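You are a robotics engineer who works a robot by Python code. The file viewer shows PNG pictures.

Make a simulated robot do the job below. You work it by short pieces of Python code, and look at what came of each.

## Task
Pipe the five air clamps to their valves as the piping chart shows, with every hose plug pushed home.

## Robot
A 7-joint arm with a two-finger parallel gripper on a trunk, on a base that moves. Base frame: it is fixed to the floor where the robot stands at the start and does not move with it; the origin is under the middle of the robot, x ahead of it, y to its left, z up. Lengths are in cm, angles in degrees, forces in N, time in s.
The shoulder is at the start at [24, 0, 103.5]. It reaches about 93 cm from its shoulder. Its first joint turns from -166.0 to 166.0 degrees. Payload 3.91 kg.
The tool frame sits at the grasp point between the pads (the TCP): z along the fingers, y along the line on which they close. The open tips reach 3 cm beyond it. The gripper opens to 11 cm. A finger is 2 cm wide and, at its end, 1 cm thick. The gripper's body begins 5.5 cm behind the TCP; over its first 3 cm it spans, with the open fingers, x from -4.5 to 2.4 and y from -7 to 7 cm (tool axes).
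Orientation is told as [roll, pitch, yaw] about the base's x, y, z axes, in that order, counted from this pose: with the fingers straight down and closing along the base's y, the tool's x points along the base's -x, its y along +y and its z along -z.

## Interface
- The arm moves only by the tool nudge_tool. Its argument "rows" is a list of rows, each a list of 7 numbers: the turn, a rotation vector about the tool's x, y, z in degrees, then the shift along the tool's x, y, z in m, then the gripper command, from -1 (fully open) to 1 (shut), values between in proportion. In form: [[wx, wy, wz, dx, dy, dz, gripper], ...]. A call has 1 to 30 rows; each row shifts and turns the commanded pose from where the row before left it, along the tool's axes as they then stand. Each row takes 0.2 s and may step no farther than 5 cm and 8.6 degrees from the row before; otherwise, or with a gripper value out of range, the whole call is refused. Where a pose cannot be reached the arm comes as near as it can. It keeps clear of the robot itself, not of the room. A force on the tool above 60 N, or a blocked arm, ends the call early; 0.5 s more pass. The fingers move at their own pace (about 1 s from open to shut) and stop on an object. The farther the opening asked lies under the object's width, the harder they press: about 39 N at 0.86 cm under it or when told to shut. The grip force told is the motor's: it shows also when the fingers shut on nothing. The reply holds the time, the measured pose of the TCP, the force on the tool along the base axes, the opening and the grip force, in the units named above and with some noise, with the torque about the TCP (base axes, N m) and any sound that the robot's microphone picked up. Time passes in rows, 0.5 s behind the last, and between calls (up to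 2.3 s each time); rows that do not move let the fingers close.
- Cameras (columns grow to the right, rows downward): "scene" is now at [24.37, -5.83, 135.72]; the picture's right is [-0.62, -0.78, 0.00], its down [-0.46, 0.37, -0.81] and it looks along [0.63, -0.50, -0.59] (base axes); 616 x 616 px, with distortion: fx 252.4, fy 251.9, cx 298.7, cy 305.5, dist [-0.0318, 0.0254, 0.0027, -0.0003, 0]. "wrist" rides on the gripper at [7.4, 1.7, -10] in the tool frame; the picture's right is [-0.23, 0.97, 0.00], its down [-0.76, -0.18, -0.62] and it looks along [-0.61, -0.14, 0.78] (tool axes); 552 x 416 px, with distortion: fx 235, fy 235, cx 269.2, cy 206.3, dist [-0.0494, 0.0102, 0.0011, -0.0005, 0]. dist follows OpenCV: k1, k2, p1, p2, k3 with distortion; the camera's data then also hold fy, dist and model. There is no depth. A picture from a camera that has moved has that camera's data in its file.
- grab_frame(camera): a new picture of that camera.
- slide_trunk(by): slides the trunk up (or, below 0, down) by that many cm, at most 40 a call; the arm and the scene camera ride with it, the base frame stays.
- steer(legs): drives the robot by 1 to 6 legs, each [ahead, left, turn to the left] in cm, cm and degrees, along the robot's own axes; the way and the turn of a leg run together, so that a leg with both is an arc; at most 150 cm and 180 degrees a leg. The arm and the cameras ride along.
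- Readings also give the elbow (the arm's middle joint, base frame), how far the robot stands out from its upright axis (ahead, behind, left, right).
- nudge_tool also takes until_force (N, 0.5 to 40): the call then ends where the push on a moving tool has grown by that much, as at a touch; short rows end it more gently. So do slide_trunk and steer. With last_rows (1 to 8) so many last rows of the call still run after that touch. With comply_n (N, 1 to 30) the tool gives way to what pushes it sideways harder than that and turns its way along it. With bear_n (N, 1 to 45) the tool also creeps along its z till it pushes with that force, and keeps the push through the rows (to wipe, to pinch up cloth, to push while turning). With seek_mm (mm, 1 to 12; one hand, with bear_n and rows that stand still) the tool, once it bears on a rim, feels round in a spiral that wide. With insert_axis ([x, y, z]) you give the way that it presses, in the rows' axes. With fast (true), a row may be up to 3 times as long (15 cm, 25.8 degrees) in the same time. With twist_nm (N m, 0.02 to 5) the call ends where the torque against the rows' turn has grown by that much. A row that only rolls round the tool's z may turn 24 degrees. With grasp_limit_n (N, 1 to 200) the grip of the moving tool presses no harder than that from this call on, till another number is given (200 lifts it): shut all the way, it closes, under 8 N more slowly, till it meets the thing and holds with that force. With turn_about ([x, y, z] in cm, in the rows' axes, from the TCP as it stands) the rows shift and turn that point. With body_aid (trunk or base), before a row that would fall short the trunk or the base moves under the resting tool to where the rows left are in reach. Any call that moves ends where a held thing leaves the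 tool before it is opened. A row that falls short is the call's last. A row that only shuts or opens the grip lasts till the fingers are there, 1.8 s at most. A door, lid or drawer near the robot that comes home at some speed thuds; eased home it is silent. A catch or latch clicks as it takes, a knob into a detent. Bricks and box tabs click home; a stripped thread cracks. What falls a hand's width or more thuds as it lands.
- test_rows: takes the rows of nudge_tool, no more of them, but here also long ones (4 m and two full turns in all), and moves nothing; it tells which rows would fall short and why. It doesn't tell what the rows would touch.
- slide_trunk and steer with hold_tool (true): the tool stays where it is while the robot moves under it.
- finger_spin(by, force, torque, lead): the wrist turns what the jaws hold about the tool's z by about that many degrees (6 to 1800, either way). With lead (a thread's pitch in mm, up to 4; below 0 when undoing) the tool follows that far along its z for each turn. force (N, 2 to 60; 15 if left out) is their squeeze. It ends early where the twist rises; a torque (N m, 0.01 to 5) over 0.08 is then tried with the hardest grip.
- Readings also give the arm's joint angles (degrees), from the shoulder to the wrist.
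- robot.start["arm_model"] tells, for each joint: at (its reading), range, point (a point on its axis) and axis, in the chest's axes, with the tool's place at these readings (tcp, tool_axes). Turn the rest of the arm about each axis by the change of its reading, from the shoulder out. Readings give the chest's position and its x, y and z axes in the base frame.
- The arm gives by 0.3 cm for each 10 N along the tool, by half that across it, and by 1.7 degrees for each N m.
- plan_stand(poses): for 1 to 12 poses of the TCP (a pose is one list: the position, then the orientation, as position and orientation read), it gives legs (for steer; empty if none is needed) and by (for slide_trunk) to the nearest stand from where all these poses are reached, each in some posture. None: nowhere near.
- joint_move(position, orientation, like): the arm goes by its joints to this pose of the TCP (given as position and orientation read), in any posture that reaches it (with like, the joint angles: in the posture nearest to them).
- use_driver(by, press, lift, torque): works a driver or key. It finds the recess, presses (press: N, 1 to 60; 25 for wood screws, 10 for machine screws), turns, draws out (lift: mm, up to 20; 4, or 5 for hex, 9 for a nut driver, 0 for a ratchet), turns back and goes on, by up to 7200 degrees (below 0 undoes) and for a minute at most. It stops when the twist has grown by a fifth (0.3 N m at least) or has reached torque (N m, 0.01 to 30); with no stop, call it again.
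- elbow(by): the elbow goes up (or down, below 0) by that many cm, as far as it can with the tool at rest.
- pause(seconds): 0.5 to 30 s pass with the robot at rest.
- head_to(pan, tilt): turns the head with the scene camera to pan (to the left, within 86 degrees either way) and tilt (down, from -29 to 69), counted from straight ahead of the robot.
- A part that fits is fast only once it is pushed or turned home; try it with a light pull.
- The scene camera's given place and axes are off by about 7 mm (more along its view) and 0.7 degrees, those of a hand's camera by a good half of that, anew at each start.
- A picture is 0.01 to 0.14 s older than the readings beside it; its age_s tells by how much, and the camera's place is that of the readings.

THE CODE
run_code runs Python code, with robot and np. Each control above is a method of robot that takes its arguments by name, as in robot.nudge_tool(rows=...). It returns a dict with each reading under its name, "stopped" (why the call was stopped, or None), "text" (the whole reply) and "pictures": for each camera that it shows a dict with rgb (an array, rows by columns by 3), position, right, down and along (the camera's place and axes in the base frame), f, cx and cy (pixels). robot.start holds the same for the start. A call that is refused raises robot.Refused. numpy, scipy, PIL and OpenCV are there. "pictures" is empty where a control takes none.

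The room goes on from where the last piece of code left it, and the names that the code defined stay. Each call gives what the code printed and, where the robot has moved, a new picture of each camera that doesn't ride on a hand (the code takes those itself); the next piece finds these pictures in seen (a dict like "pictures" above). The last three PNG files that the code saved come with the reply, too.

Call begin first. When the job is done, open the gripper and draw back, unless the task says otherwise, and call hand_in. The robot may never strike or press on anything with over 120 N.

Request:
begin()

```text
The code runs in /workdir/runs/start0.
time_s: 0.0
position: [52.94, -7.09, 120.97]
orientation: [0.1, 0.1, 0.0]
wrist_force: [0.0, -0.2, 0.4]
moment: [-0.01, -0.02, 0.05]
width: 10.99
finger_force: 0.0
joint angles: [-55.0, 120.4, 45.5, 107.4, 42.9, 115.2, 103.8]
elbow: [43.3, 23.02, 123.66]
trunk travel left (down, up): [-55.0, 13.2]
robot x, y, heading: [0.05, 0.24, 0.1]
stands out: [57.5, 34.0, 34.0, 34.0]
chest position: [13.98, 0.03, 103.62]
chest axes: [[1.0, 0.0, 0.0], [0.0, 1.0, 0.0], [0.0, 0.0, 1.0]]
head pan, tilt: [-38.4, 36.2]
at 0 s; pictures: scene
```

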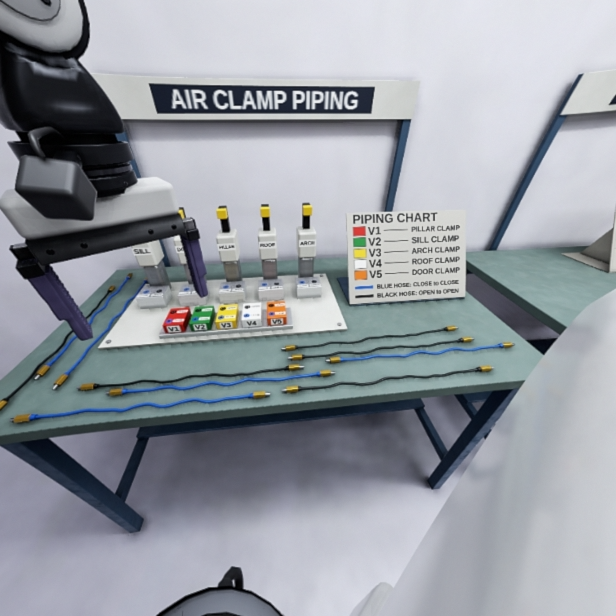

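```python
from PIL import Image
import cv2
print({k:(v if k!='pictures' else None) for k,v in robot.start.items()})
p=robot.start['pictures']['scene']
print({k:v for k,v in p.items() if k!='rgb'})
im=Image.fromarray(p['rgb'])
im.crop((0,180,540,450)).resize((1620,810),Image.LANCZOS).save('a.png')
r=robot.grab_frame(camera='wrist')
print(r.keys())
w=r['pictures']['wrist']
print({k:v for k,v in w.items() if k!='rgb'})
Image.fromarray(w['rgb']).save('b.png')
```

```text
{'stopped': None, 'text': 'time_s: 0.0\nposition: [52.94, -7.09, 120.97]\norientation: [0.1, 0.1, 0.0]\nwrist_force: [0.0, -0.2, 0.4]\nmoment: [-0.01, -0.02, 0.05]\nwidth: 10.99\nfinger_force: 0.0\njoint angles: [-55.0, 120.4, 45.5, 107.4, 42.9, 115.2, 103.8]\nelbow: [43.3, 23.02, 123.66]\ntrunk travel left (down, up): [-55.0, 13.2]\nrobot x, y, heading: [0.05, 0.24, 0.1]\nstands out: [57.5, 34.0, 34.0, 34.0]\nchest position: [13.98, 0.03, 103.62]\nchest axes: [[1.0, 0.0, 0.0], [0.0, 1.0, 0.0], [0.0, 0.0, 1.0]]\nhead pan, tilt: [-38.4, 36.2]', 'time_s': 0.0, 'position': [52.94, -7.09, 120.97], 'orientation': [0.1, 0.1, 0.0], 'wrist_force': [0.0, -0.2, 0.4], 'moment': [-0.01, -0.02, 0.05], 'width': 10.99, 'finger_force': 0.0, 'joint angles': [-55.0, 120.4, 45.5, 107.4, 42.9, 115.2, 103.8], 'elbow': [43.3, 23.02, 123.66], 'trunk travel left (down, up)': [-55.0, 13.2], 'robot x, y, heading': [0.05, 0.24, 0.1], 'stands out': [57.5, 34.0, 34.0, 34.0], 'chest position': [13.98, 0.03, 103.62], 'chest axes': [[1.0, 0.0, 0.0], [0.0, 1.0, 0.0], [0.0, 0.0, 1.0]], 'head pan, tilt': [-38.4, 36.2], 'pictures': None, 'arm_model': {'at': [-54.99, 120.4, 45.55, 107.38, 42.87, 115.16, 103.83], 'range': [[-164.0, 164.0], [-66.0, 124.0], [-147.0, 147.0], [2.0, 147.0], [-164.0, 164.0], [-115.0, 115.0], [-172.0, 172.0]], 'point':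 [[10.0, 0.0, 10.0], [10.0, 0.0, 0.0], [15.34, 7.63, 5.46], [29.16, 22.96, 20.35], [33.72, 14.48, 27.59], [39.01, -7.03, 38.0], [39.01, -7.04, 31.0]], 'axis': [[0.0, 0.0, -1.0], [0.8191, -0.5737, 0.0], [0.4948, 0.7065, 0.506], [0.7808, -0.1059, -0.6157], [0.2161, -0.8789, 0.4253], [0.9711, 0.2388, 0.0], [0.0, -0.0001, -1.0]], 'slides': [False, False, False, False, False, False, False], 'tcp': [39.01, -7.04, 17.5], 'tool_axes': [[-1.0, 0.0003, 0.0], [0.0003, 1.0, -0.0001], [0.0, -0.0001, -1.0]]}}
{'position': array([ 24.37,  -5.83, 135.72]), 'right': array([-0.6206, -0.7842,  0.    ]), 'down': array([-0.4636,  0.3669, -0.8065]), 'along': array([ 0.6324, -0.5005, -0.5912]), 'f': 252.4, 'cx': 298.7, 'cy': 305.5, 'fy': 251.9, 'dist': array([-0.0318,  0.0254,  0.0027, -0.0003,  0.    ]), 'model': 'radial', 'age_s': 0.027}
dict_keys(['stopped', 'text', 'taken', 'pictures'])
{'position': array([ 45.62,  -5.23, 131.04]), 'right': array([ 2.269e-01,  9.739e-01, -3.000e-04]), 'down': array([ 0.7618, -0.1773,  0.623 ]), 'along': array([ 0.6068, -0.1416, -0.7821]), 'f': 235.0, 'cx': 269.2, 'cy': 206.3, 'fy': 235.0, 'dist': array([-0.0494,  0.0102,  0.0011, -0.0005,  0.    ]), 'model': 'radial', 'age_s': 0.028}
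at 0 s; pictures: a.png, b.png
```

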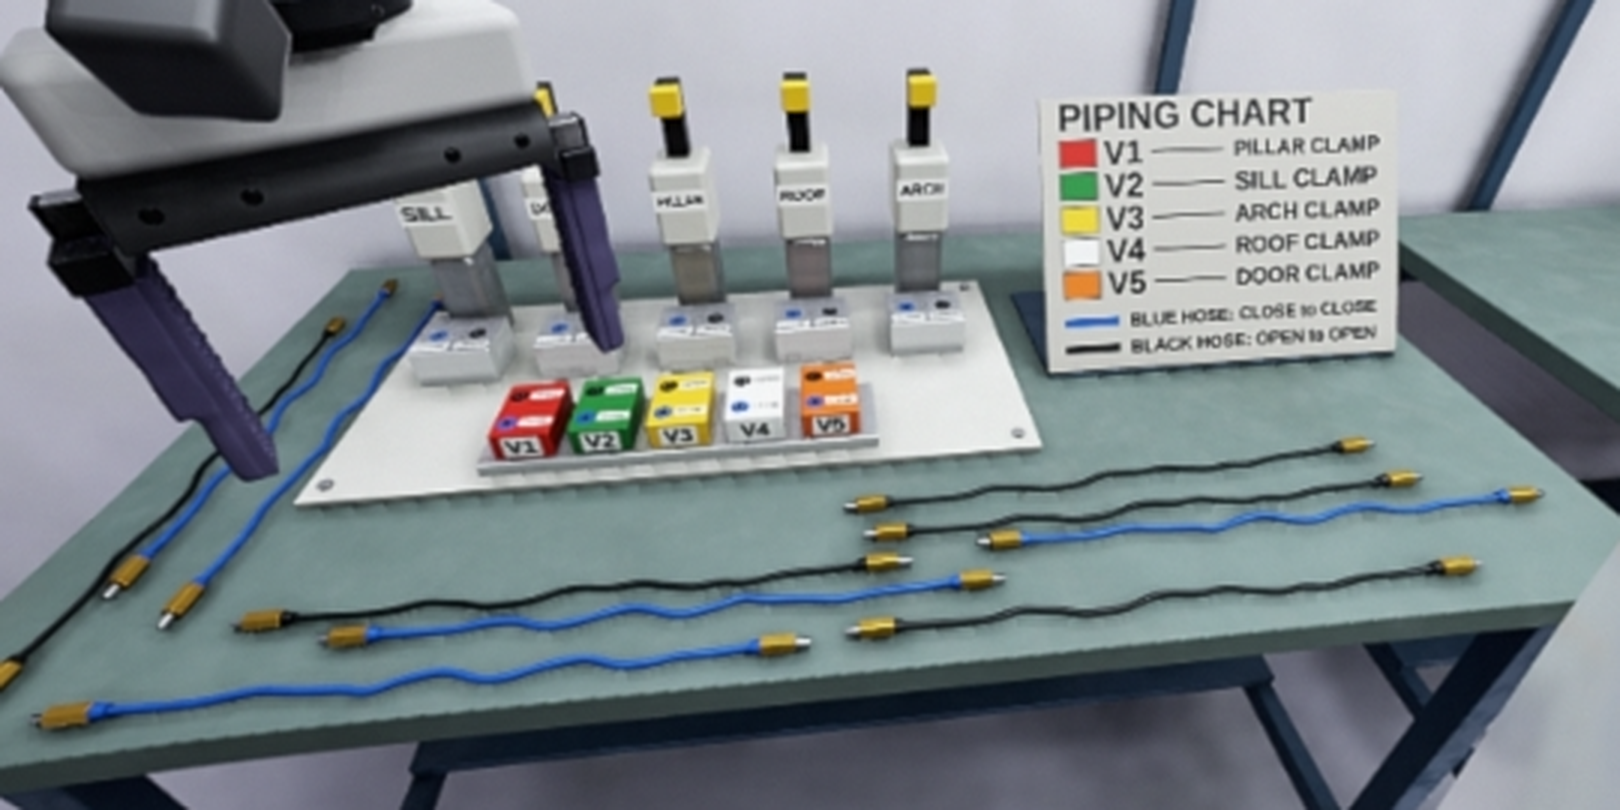

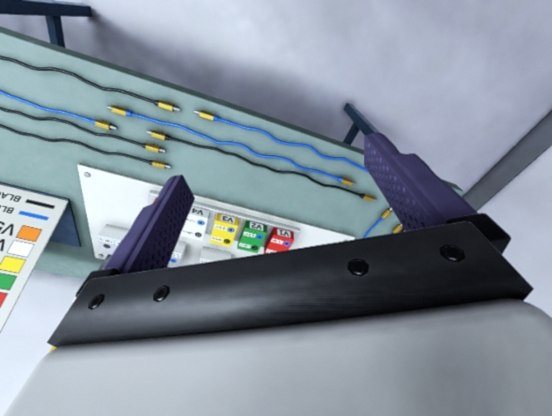

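```python
from scipy.spatial.transform import Rotation as Rot
np.set_printoptions(precision=3,suppress=True,linewidth=160)
def K(p): return np.array([[p['f'],0,p['cx']],[0,p['fy'],p['cy']],[0,0,1.]])
def Rc(p): return np.array([p['right'],p['down'],p['along']]).T
def ray(p,uv):
    q=cv2.undistortPointsIter(np.array(uv,float).reshape(1,1,2),K(p),np.array(p['dist'],float),None,None,(3,50,1e-9)).ravel()
    d=Rc(p)@np.array([q[0],q[1],1]);return d/np.linalg.norm(d)
def onz(p,uv,z):
    d=ray(p,uv);o=np.array(p['position']);return o+d*(z-o[2])/d[2]
def proj(p,X):
    X=np.array(X,float).reshape(-1,3)
    c=(X-np.array(p['position']))@Rc(p)
    u,_=cv2.projectPoints(c,np.zeros(3),np.zeros(3),K(p),np.array(p['dist'],float))
    return u.reshape(-1,2).squeeze()
def tri(obs):
    A=np.zeros((3,3));b=np.zeros(3)
    for p,uv in obs:
        d=ray(p,uv);M=np.eye(3)-np.outer(d,d);A+=M;b+=M@np.array(p['position'])
    X=np.linalg.solve(A,b)
    return X,[np.round(proj(p,X)-np.array(uv),1) for p,uv in obs]
s0=robot.start['pictures']['scene'];w0=w
for a,b in [((778/3,180+645/3),(205,115)),((876/3,180+628/3),(166,105)),((978/3,180+579/3),(118,111)),((1040/3,180+447/3),(78,164)),((345/3,180+636/3),(345,181))]:
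    print(tri([(s0,a),(w0,b)]))
```

```text
(array([ 56.269, -19.954,  86.184]), [array([ 0.5, -0.6]), array([ 0.8, -0.3])])
(array([ 52.861, -26.431,  86.188]), [array([ 0., -0.]), array([0., 0.])])
(array([ 51.632, -35.988,  85.857]), [array([ 0.1, -0.2]), array([ 0.3, -0.2])])
(array([ 59.335, -51.491,  86.213]), [array([-0. ,  0.1]), array([-0.2,  0.2])])
(array([77.255,  5.32 , 86.135]), [array([ 1.6, -0.5]), array([ 1.4, -0.1])])
at 0 s; pictures: none, as the robot has not moved
```

```python
def ortho(p,z,x0,x1,y0,y1,s=8,fn=None,grid=10,ang=0,org=(0,0)):
    # image: up=+x, left=+y
    xs=np.arange(x1,x0,-1/s);ys=np.arange(y1,y0,-1/s)
    X,Y=np.meshgrid(xs,ys,indexing='ij')
    c_,s_=np.cos(np.radians(ang)),np.sin(np.radians(ang))
    P=np.stack([org[0]+c_*X-s_*Y,org[1]+s_*X+c_*Y,np.full_like(X,z)],-1).reshape(-1,3)
    c=(P-np.array(p['position']))@Rc(p)
    x=c[:,0]/c[:,2];y=c[:,1]/c[:,2];k1,k2,p1,p2,k3=p['dist'];r2=x*x+y*y
    f=1+k1*r2+k2*r2*r2
    u=(x*f+2*p1*x*y+p2*(r2+2*x*x))*p['f']+p['cx'];v=(y*f+p1*(r2+2*y*y)+2*p2*x*y)*p['fy']+p['cy']
    bad=(c[:,2]<=0)|(r2>4);u[bad]=-10
    o=cv2.remap(p['rgb'],u.reshape(X.shape).astype('f4'),v.reshape(X.shape).astype('f4'),cv2.INTER_CUBIC)
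    o=np.ascontiguousarray(o)
    if grid:
        for gx in np.arange(np.ceil(x0/grid)*grid,x1,grid):
            r=int(round((x1-gx)*s));o[r:r+1,::4]=(255,0,0);cv2.putText(o,f'{gx:g}',(2,r-2),0,0.4,(255,0,0),1)
        for gy in np.arange(np.ceil(y0/grid)*grid,y1,grid):
            q=int(round((y1-gy)*s));o[::4,q:q+1]=(255,0,0);cv2.putText(o,f'{gy:g}',(q+2,12),0,0.4,(255,0,0),1)
    if fn: Image.fromarray(o).save(fn)
    return o
ortho(s0,86,0,150,-110,50,7,'a.png');
```

```text
at 0 s; pictures: a.png
```

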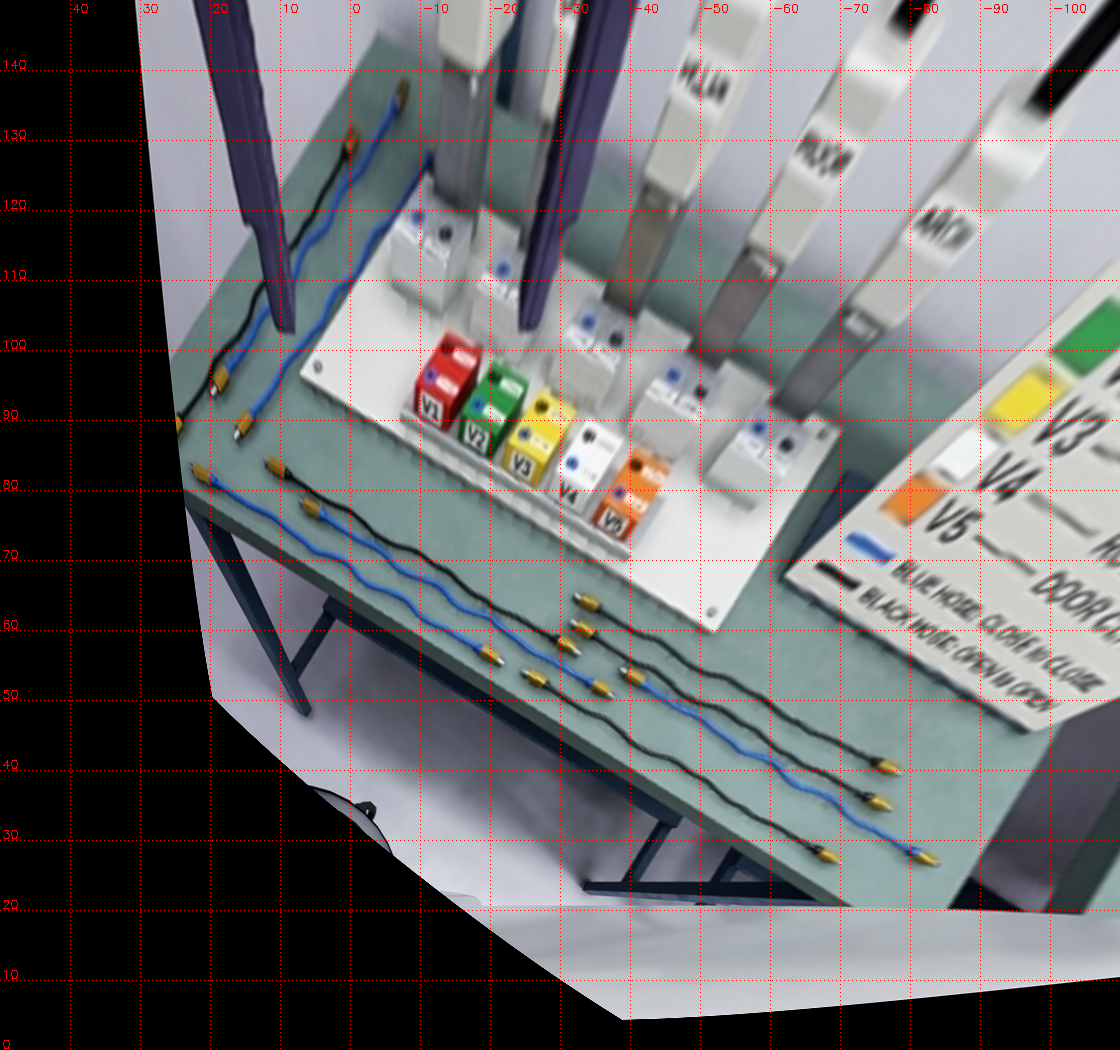

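```python
r=robot.steer(legs=[[0,0,-32.3],[0,20,0]])
print(r['text'])
r=robot.head_to(pan=0,tilt=42)
print(r['text'])
```

```text
time_s: 3.9
position: [51.78, -17.09, 120.95]
orientation: [0.0, 0.0, -32.1]
wrist_force: [-0.3, -1.0, -0.6]
moment: [0.0, -0.01, 0.02]
width: 10.99
finger_force: 0.1
joint angles: [-55.0, 120.4, 45.5, 107.4, 42.9, 115.2, 103.8]
elbow: [59.64, 13.39, 123.74]
trunk travel left (down, up): [-55.0, 13.2]
robot x, y, heading: [10.58, 17.09, -31.9]
stands out: [57.5, 34.0, 34.0, 34.0]
chest position: [22.52, 9.59, 103.61]
chest axes: [[0.8473, -0.5311, 0.0], [0.5311, 0.8473, 0.0003], [-0.0002, -0.0002, 1.0]]
head pan, tilt: [-38.4, 36.2]
time_s: 5.3
position: [51.91, -17.01, 121.06]
orientation: [0.0, 0.0, -32.1]
wrist_force: [0.5, 1.0, -0.6]
moment: [-0.01, 0.02, 0.0]
width: 10.99
finger_force: 0.0
joint angles: [-55.0, 120.4, 45.5, 107.4, 42.9, 115.2, 103.8]
elbow: [59.29, 13.45, 123.72]
trunk travel left (down, up): [-55.0, 13.2]
robot x, y, heading: [10.6, 17.12, -31.9]
stands out: [57.5, 34.0, 34.0, 34.0]
chest position: [22.56, 9.64, 103.61]
chest axes: [[0.8474, -0.531, 0.0], [0.531, 0.8474, 0.0], [0.0, 0.0, 1.0]]
head pan, tilt: [0.0, 42.1]
at 5 s; pictures: scene
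```

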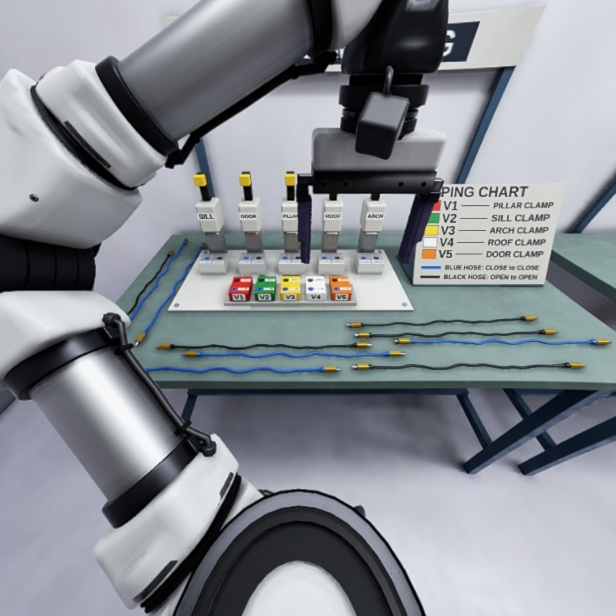

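```python
import pickle,os
YAW=-32.2
RB=Rot.from_euler('z',YAW,degrees=True).as_matrix()   # bench->base
R0=np.diag([-1.,1,-1])
def ori2R(o): return RB.T@Rot.from_euler('xyz',o,degrees=True).as_matrix()@R0
def R2ori(R): return Rot.from_matrix(RB@R@R0.T).as_euler('xyz',degrees=True)
def pose(r): return RB.T@np.array(r['position']),ori2R(r['orientation'])
def toB(p):
    q=dict(p)
    for k in('position','right','down','along'): q[k]=RB.T@np.array(p[k],float)
    return q
S={'r':r,'g':-1.0}
def upd(r): S['r']=r;return r
def cur(): return pose(S['r'])
def F(r=None): return RB.T@np.array((r or S['r'])['wrist_force'])
def M(r=None): return RB.T@np.array((r or S['r'])['moment'])
def Rt(yaw=0,tilt=0,roll=0):
    # tool down, tilt>0: fingers point ahead (away from camera side); yaw about z; roll about the tool z
    return Rot.from_euler('z',yaw,degrees=True).as_matrix()@Rot.from_euler('y',-tilt,degrees=True).as_matrix()@R0@Rot.from_euler('z',roll,degrees=True).as_matrix()
def mkrows(p0,Ra,p1,Rb,g,step=3.0,astep=7.0,pt=None,n=None):
    pt=np.zeros(3) if pt is None else np.array(pt,float)
    rv=Rot.from_matrix(Ra.T@Rb).as_rotvec()
    a0=p0+Ra@pt;a1=p1+Rb@pt
    if n is None: n=max(1,int(np.ceil(max((np.linalg.norm(a1-a0)+np.linalg.norm(pt)*np.linalg.norm(rv))/step,np.degrees(np.linalg.norm(rv))/astep))))
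    rows=[];pp=p0;RR=Ra
    for i in range(1,n+1):
        Rn=Ra@Rot.from_rotvec(rv*i/n).as_matrix();pn=a0+(a1-a0)*i/n-Rn@pt
        rows.append([float(x) for x in np.r_[np.degrees(rv)/n,RR.T@(pn-pp)/100,g]]);pp=pn;RR=Rn
    return rows
def st(r=None,extra=''):
    r=r or S['r'];p,R=pose(r)
    print('p',p.round(2),'z',R[:,2].round(3),'y',R[:,1].round(3),'F',F(r).round(1),'w',r['width'],r['finger_force'],'J',np.round(r['joint angles']).astype(int),'elb',(RB.T@np.array(r['elbow'])).round(0),'stop:',r['stopped'],extra)
def go(p1,R1=None,g=None,step=3.0,astep=7.0,pt=None,v=True,**kw):
    p0,Ra=cur();R1=Ra if R1 is None else R1
    if g is not None:S['g']=g
    rows=mkrows(p0,Ra,np.array(p1,float),R1,S['g'],step,astep,pt)
    for i in range(0,len(rows),30):
        r=upd(robot.nudge_tool(rows=rows[i:i+30],**kw))
        if r['stopped']:break
    if v: st(r,'err %s %.2f'%((cur()[0]-p1).round(2),np.degrees(Rot.from_matrix(R1.T@cur()[1]).magnitude())))
    return r
def test(p1,R1):
    p0,Ra=cur();rows=mkrows(p0,Ra,np.array(p1,float),R1,S['g'],4.9,8.5)
    if len(rows)>30: rows=mkrows(p0,Ra,np.array(p1,float),R1,S['g'],n=30)
    return robot.test_rows(rows=rows)['text']
PICS=[]
def snap(cam='wrist',fn=None,sc=2,crop=None):
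    p=toB(robot.grab_frame(camera=cam)['pictures'][cam]);p['tool']=cur();p['cam']=cam;PICS.append(p)
    if fn: show(p,fn,sc,crop)
    return p
def show(p,fn,sc=2,crop=None,marks=None):
    im=p['rgb'];x0,y0,x1,y1=crop or (0,0,im.shape[1],im.shape[0])
    o=cv2.resize(im[y0:y1,x0:x1],None,fx=sc,fy=sc,interpolation=cv2.INTER_CUBIC)
    if marks is not None:
        for u in np.array(marks).reshape(-1,2):
            cv2.drawMarker(o,(int(round((u[0]-x0+.5)*sc-.5)),int(round((u[1]-y0+.5)*sc-.5))),(255,0,255),0,9,1)
    if fn: Image.fromarray(o).save(fn)
    return o
s0=toB(s0);w0=toB(w0);s1=toB(seen['scene'])
st()
print(test([78,20,112],Rt()))
ortho(s1,86,50,130,-60,90,9,'a.png');
```

```text
p [ 52.99  13.27 121.06] z [ 0.  0. -1.] y [-0.002  1.     0.   ] F [-0.1  1.1 -0.6] w 10.99 0.0 J [-55 120  46 107  43 115 104] elb [ 43.  43. 124.] stop: None 
every row is in reach
at 5 s; pictures: scene, a.png
```

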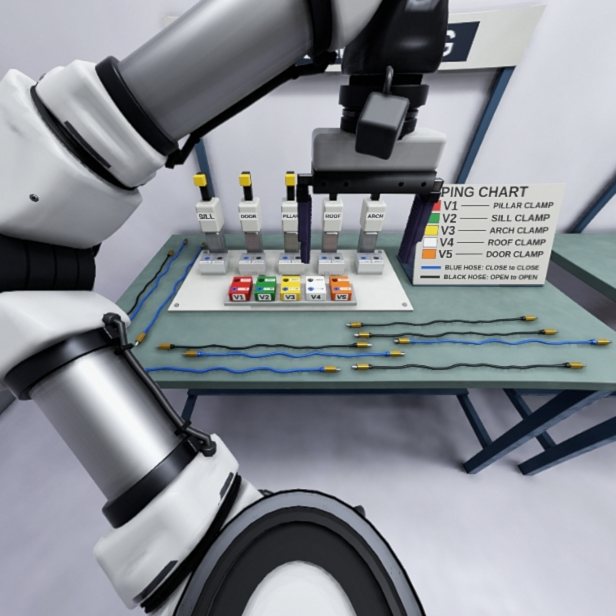

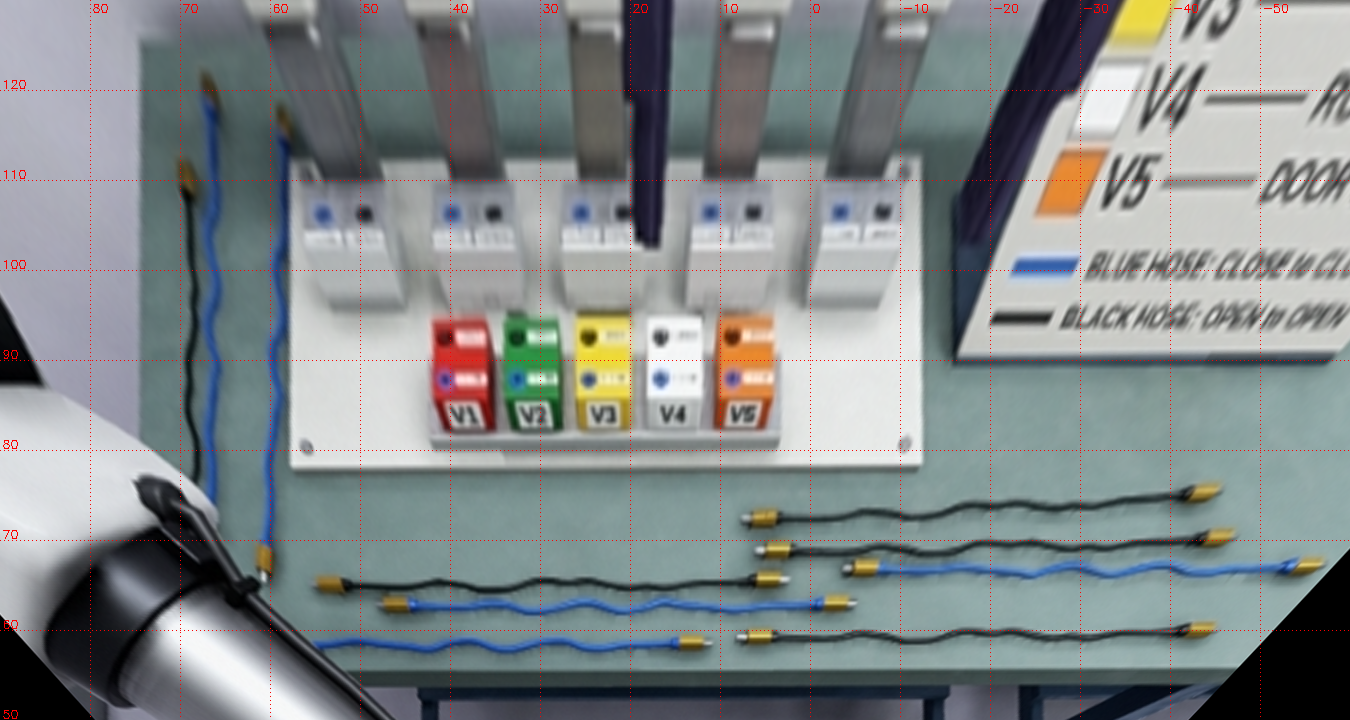

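```python
go([66,15,108],Rt())
a1=snap(fn='a.png')
go([80,22,106],Rt())
a2=snap(fn='b.png')
go([80,22,108],Rt(tilt=20))
a3=snap(fn='c.png')
```

```text
p [ 66.01  14.98 107.81] z [-0.002 -0.    -1.   ] y [-0.002  1.     0.   ] F [-0.3  0.6  0. ] w 10.99 0.0 J [-50 108  65 106  65 108 116] elb [ 48.  44. 116.] stop: None err [ 0.01 -0.02 -0.19] 0.14
p [ 79.89  21.93 106.12] z [-0.002 -0.    -1.   ] y [-0.002  1.     0.   ] F [-0.1  0.3  0.3] w 10.99 0.1 J [-43 108  77  78  74 106 141] elb [ 51.  41. 116.] stop: None err [-0.11 -0.07  0.12] 0.14
p [ 80.1   22.08 108.03] z [ 0.347 -0.002 -0.938] y [ 0.002  1.    -0.002] F [-0.1 -0.2 -0.3] w 10.99 0.0 J [-52 108  72  94  84  92 135] elb [ 47.  45. 116.] stop: None err [0.1  0.08 0.03] 0.34
at 10 s; pictures: scene, a.png, b.png, c.png
```

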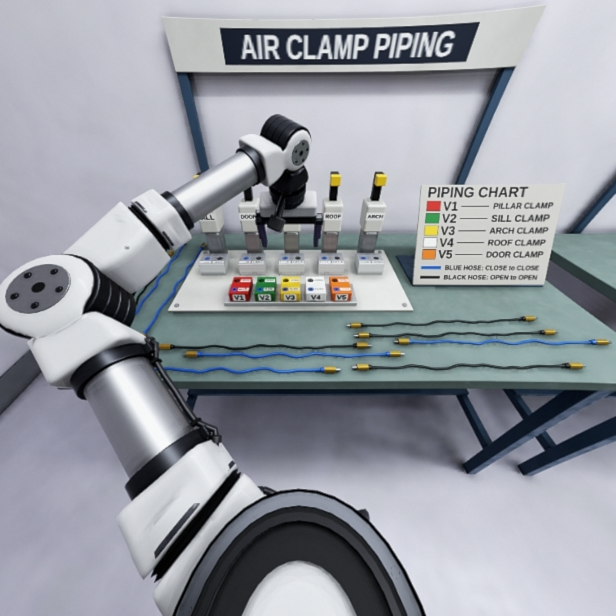

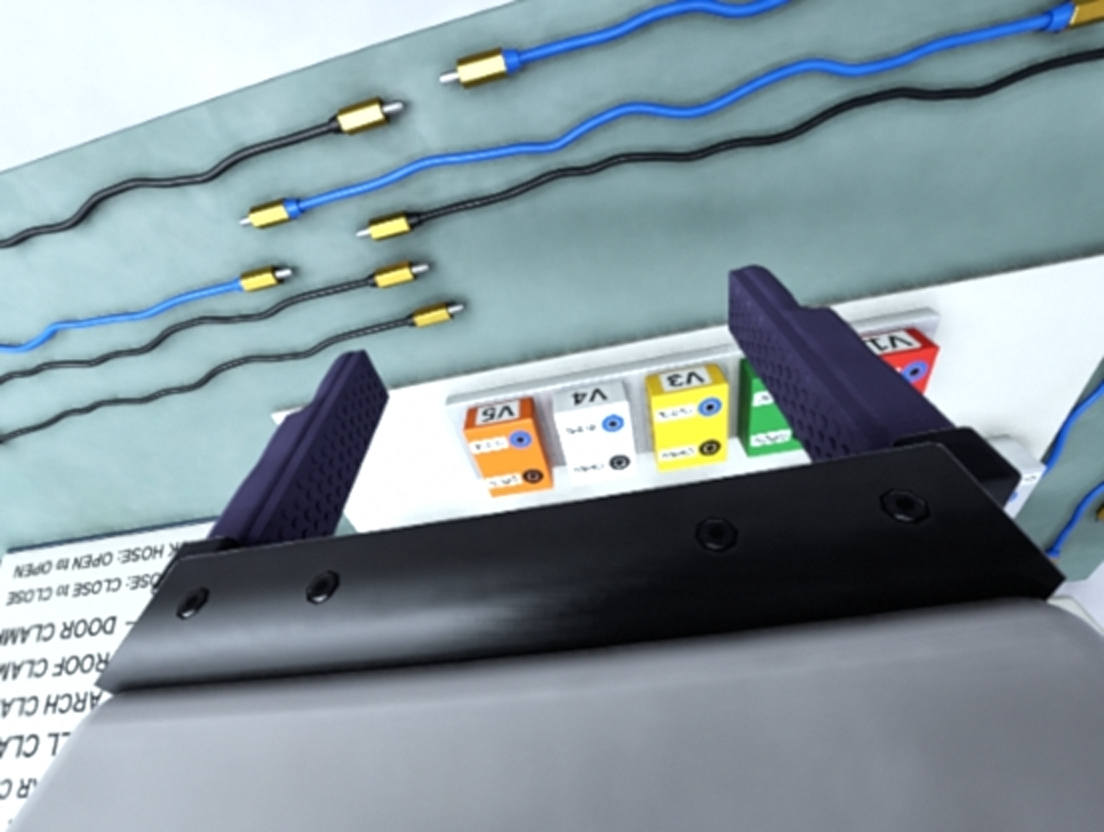

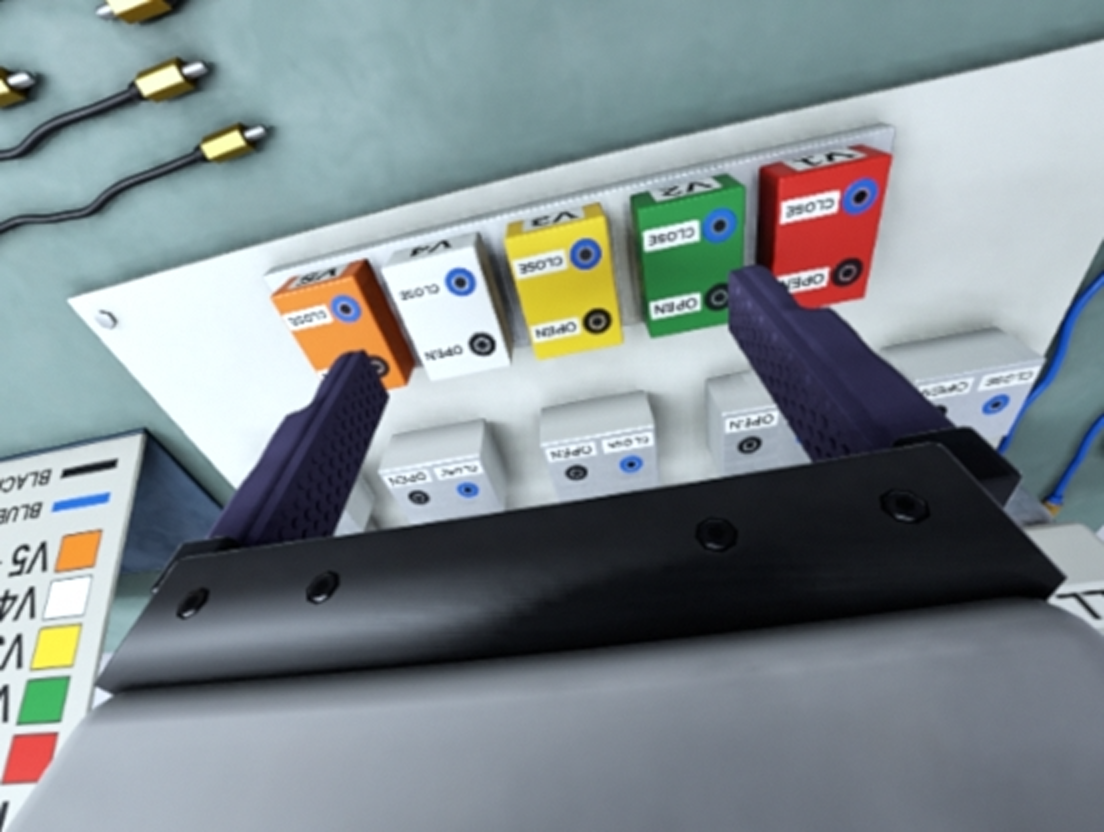

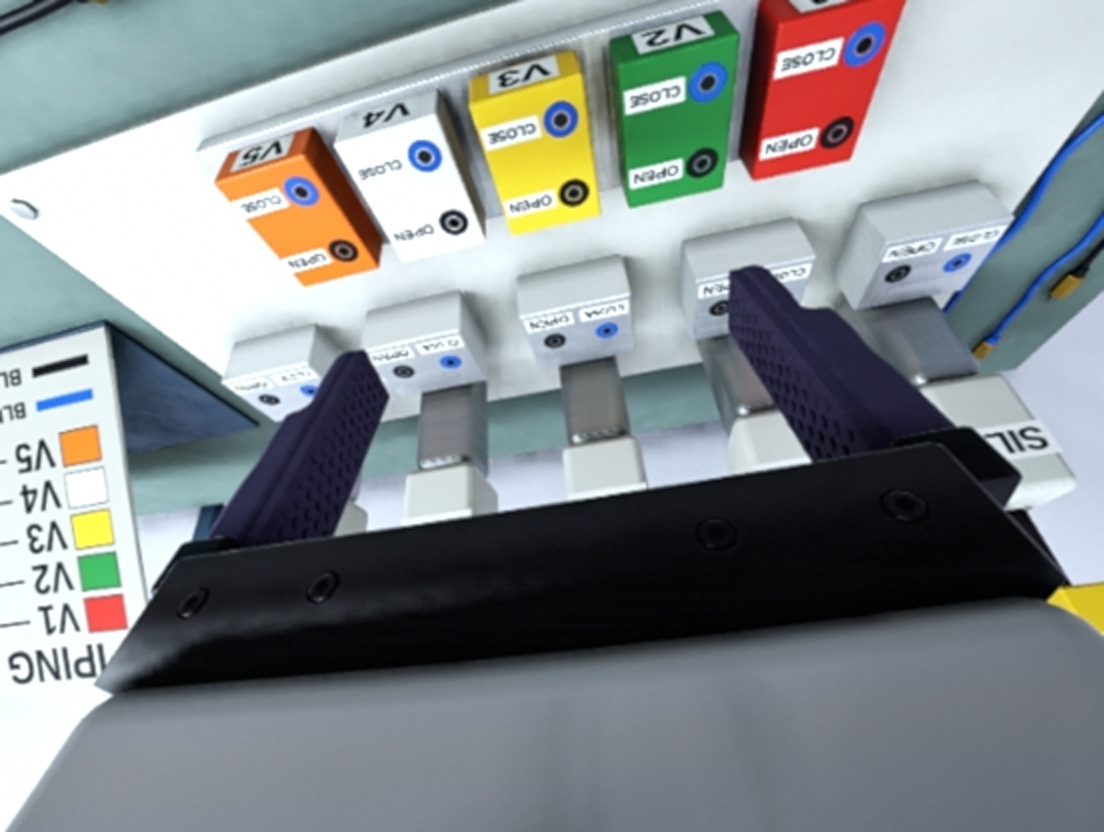

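```python
h=lambda x,y:((x+.5)/2-.5,(y+.5)/2-.5)
for n,o in dict(V3b=[(a1,h(709,407)),(a2,h(585,254)),(a3,h(561,120))],V3k=[(a1,h(709,447)),(a2,h(597,321)),(a3,h(573,193))],V5b=[(a1,h(519,438)),(a2,h(346,308)),(a3,h(301,191))],V1b=[(a1,h(914,372)),(a2,h(860,196)),(a3,h(864,45))],
  C3b=[(a2,h(631,464)),(a3,h(606,330)),(s0,(226.3,287))],C3k=[(a2,h(576,472)),(a3,h(555,341)),(s0,(238.7,286.3))],C1b=[(a2,h(995,404)),(a3,h(958,263)),(s0,(145.3,291.7))]).items():
    print(n,*tri(o))
show(a2,'a.png',8,(250,85,380,190));show(a2,'b.png',8,(10,10,150,100));
```

```text
V3b [81.843 24.19  90.776] [array([-0.1,  0.1]), array([-0.,  0.]), array([ 0.1, -0.2])]
V3k [86.059 24.18  90.666] [array([-0.2,  0.2]), array([-0.2, -0.1]), array([ 0.5, -0.1])]
V5b [81.892  9.723 90.494] [array([-0.2,  0.3]), array([ 0.1, -0. ]), array([ 0. , -0.4])]
V1b [81.782 38.508 90.946] [array([-0.4,  0. ]), array([-0.4, -0.1]), array([ 0.9, -0.1])]
C3b [99.499 24.887 89.752] [array([-0.4, -0. ]), array([ 0.4, -0. ]), array([ 0., -0.])]
C3k [99.223 20.606 89.963] [array([0.2, 0.1]), array([-0.1, -0.4]), array([ 0.1, -0.2])]
C1b [99.37  51.675 89.946] [array([-0.3,  0.1]), array([-0. , -0.4]), array([-0.2, -0.2])]
at 10 s; pictures: a.png, b.png
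```

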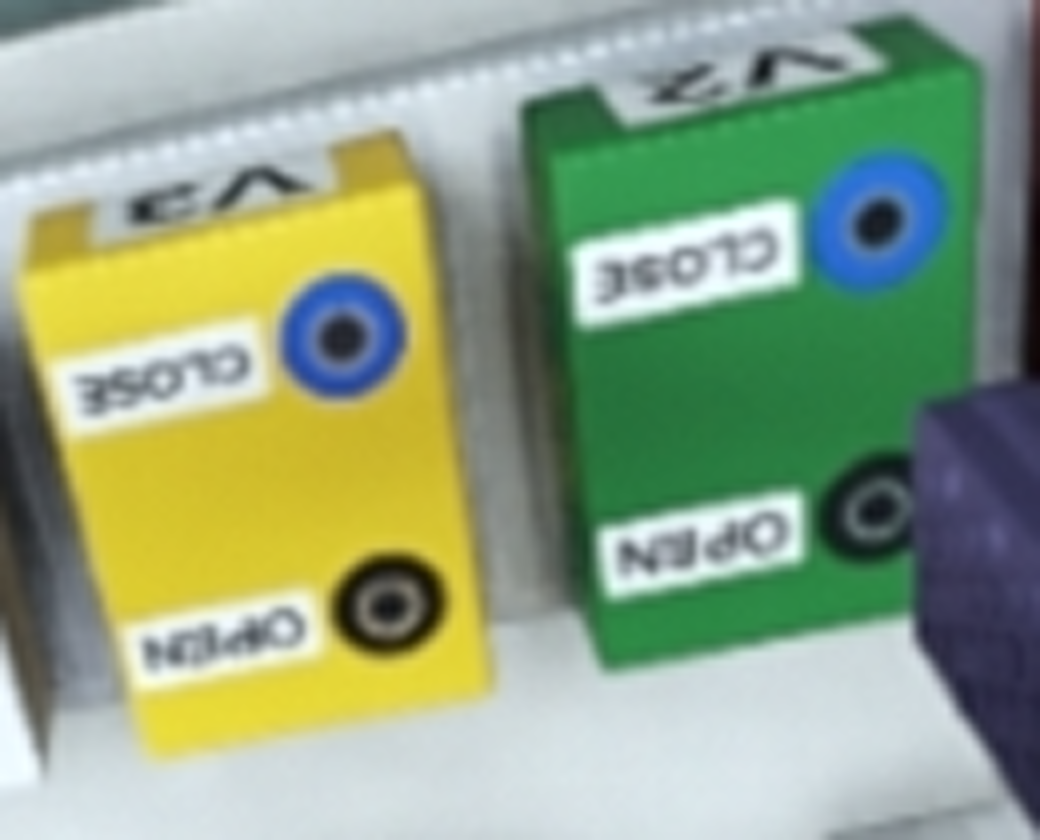

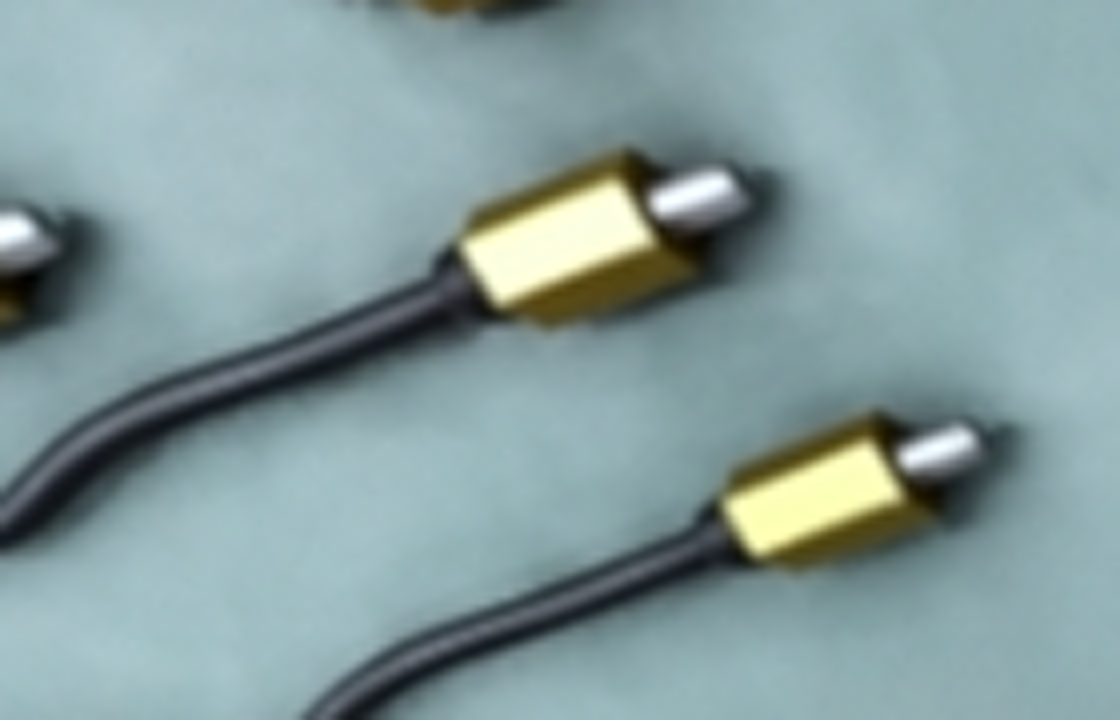

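```python
CAL=[a1,a2,a3]
views=[([86,24,101],0,0),([88,38,101],0,10),([89,50,101],0,20),([89,36,100],0,30),([89,22,100],0,30),([89,8,100],0,25),([88,-2,102],0,20),([84,12,100],0,0),
([84,18,104],-40,5),([82,16,104],-80,0),([82,22,100],-60,25),([84,26,104],0,-10),([84,28,104],40,5),([82,32,104],80,0),([84,24,100],60,25),([80,24,99],20,25),([80,24,99],0,20)]
for p_,y_,t_ in views:
    t=test(p_,Rt(y_,t_))
    if 'every row' not in t: print(p_,y_,t_,t);continue
    go(p_,Rt(y_,t_));upd(robot.pause(seconds=0.5));CAL.append(snap())
mont=lambda ps,n=4,sc=0.7:np.vstack([np.hstack([cv2.resize(q,None,fx=sc,fy=sc,interpolation=cv2.INTER_AREA) for q in (ps[i:i+n]+[ps[0]*0]*n)[:n]]) for i in range(0,len(ps),n)])
Image.fromarray(mont([c['rgb'] for c in CAL[3:]])).save('a.png')
```

```text
p [ 85.8   23.9  101.01] z [ 0.     0.002 -1.   ] y [0.003 1.    0.002] F [0.1 0.1 0.5] w 10.99 0.1 J [-37 104  82  65  80 103 150] elb [ 54.  38. 113.] stop: None err [-0.2  -0.1   0.01] 0.22
p [ 87.95  38.06 101.  ] z [ 0.165 -0.005 -0.986] y [-0.001  1.    -0.005] F [-0.6 -0.7  0.4] w 10.99 0.1 J [-48 103  81  61  85  94 165] elb [ 50.  44. 112.] stop: None err [-0.05  0.06  0.  ] 0.58
[89, 50, 101] 0 20 would fall short: row 2, 3 (row 2: joint 7 at its end (1 is at the shoulder); short by 1.1 cm and 1.0 degrees; another posture of the arm reaches the last pose; with body_aid the robot looks for a place from which the rows are in reach)
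p [89.07 35.8  99.99] z [ 0.5    0.004 -0.866] y [-0.003  1.     0.003] F [ 0.6 -0.8 -0.2] w 10.99 0.1 J [-58  99  79  83  96  75 153] elb [ 46.  48. 110.] stop: None err [ 0.07 -0.2  -0.01] 0.26
p [ 89.11  22.16 100.02] z [ 0.502 -0.    -0.865] y [0.005 1.    0.003] F [-0.5 -0.1  1. ] w 10.99 0.1 J [-47 102  82  88  98  76 137] elb [ 50.  44. 111.] stop: None err [0.11 0.16 0.02] 0.36
p [ 89.     8.01 100.02] z [ 0.429  0.004 -0.903] y [-0.006  1.     0.002] F [ 0.1  0.2 -1.3] w 10.99 0.0 J [-29 105  84  80  96  82 127] elb [ 56.  34. 113.] stop: None err [0.   0.01 0.02] 0.53
p [ 88.11  -1.93 102.04] z [ 0.339 -0.001 -0.941] y [0.003 1.    0.   ] F [-0.9 -0.2  0. ] w 10.99 0.0 J [-14 107  86  68  92  89 126] elb [ 58.  25. 114.] stop: None err [0.11 0.07 0.04] 0.28
p [83.85 11.87 99.84] z [-0.    -0.009 -1.   ] y [ 0.002  1.    -0.009] F [-0.6  0.3  0.6] w 10.99 0.0 J [-29 104  82  71  79 101 136] elb [ 56.  34. 112.] stop: None err [-0.15 -0.13 -0.16] 0.51
[84, 18, 104] -40 5 would fall short: row 5 (row 5: joint 7 at its end (1 is at the shoulder); short by 1.1 cm and 7.0 degrees; another posture of the arm reaches the last pose; with body_aid the robot looks for a place from which the rows are in reach)
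[82, 16, 104] -80 0 would fall short: row 5, 6, 7, 8, 9, 10 (row 5: joint 7 at its end (1 is at the shoulder); short by 0.2 cm and 3.0 degrees; another posture of the arm reaches the last pose; with body_aid the robot looks for a place from which the rows are in reach)
[82, 22, 100] -60 25 would fall short: row 6, 7, 8 (row 6: joint 7 at its end (1 is at the shoulder); short by 1.3 cm and 8.0 degrees; another posture of the arm reaches the last pose; with body_aid the robot looks for a place from which the rows are in reach)
p [ 83.94  26.01 104.12] z [-0.174 -0.002 -0.985] y [-0.004  1.    -0.002] F [ 0.1  0.9 -0.2] w 10.99 0.1 J [-34 108  85  55  74 113 155] elb [ 54.  36. 115.] stop: None err [-0.06  0.01  0.12] 0.24
p [ 83.84  27.97 103.92] z [ 0.071  0.059 -0.996] y [-0.644  0.765  0.   ] F [ 0.5  0.5 -1. ] w 10.99 0.0 J [-45 110  84  72  77  99 111] elb [ 51.  41. 116.] stop: None err [-0.16 -0.03 -0.08] 0.32
p [ 82.11  31.99 104.03] z [-0.001  0.005 -1.   ] y [-0.986  0.167  0.002] F [-0.4  0.  -0.4] w 10.99 0.0 J [-49 111  86  70  72 101  76] elb [ 49.  43. 117.] stop: None err [ 0.11 -0.01  0.03] 0.51
p [84.   24.   99.98] z [ 0.214  0.361 -0.908] y [-0.866  0.5   -0.005] F [-0.2 -1.2  0.7] w 10.99 0.0 J [-41 113  92  85  91  95  77] elb [ 51.  40. 117.] stop: None err [-0.    0.   -0.02] 0.34
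p [79.88 24.08 99.09] z [ 0.394  0.148 -0.907] y [-0.336  0.942  0.008] F [ 1.2 -0.3 -0.2] w 10.99 0.0 J [-55 107  82 104  95  85 110] elb [ 47.  46. 115.] stop: None err [-0.12  0.08  0.09] 0.61
p [80.  23.9 98.9] z [ 0.347  0.003 -0.938] y [-0.001  1.     0.003] F [ 0.6  0.7 -0.2] w 10.99 0.0 J [-57 104  80 101  89  83 134] elb [ 46.  47. 113.] stop: None err [-0.  -0.1 -0.1] 0.36
at 35 s; pictures: scene, a.png
```

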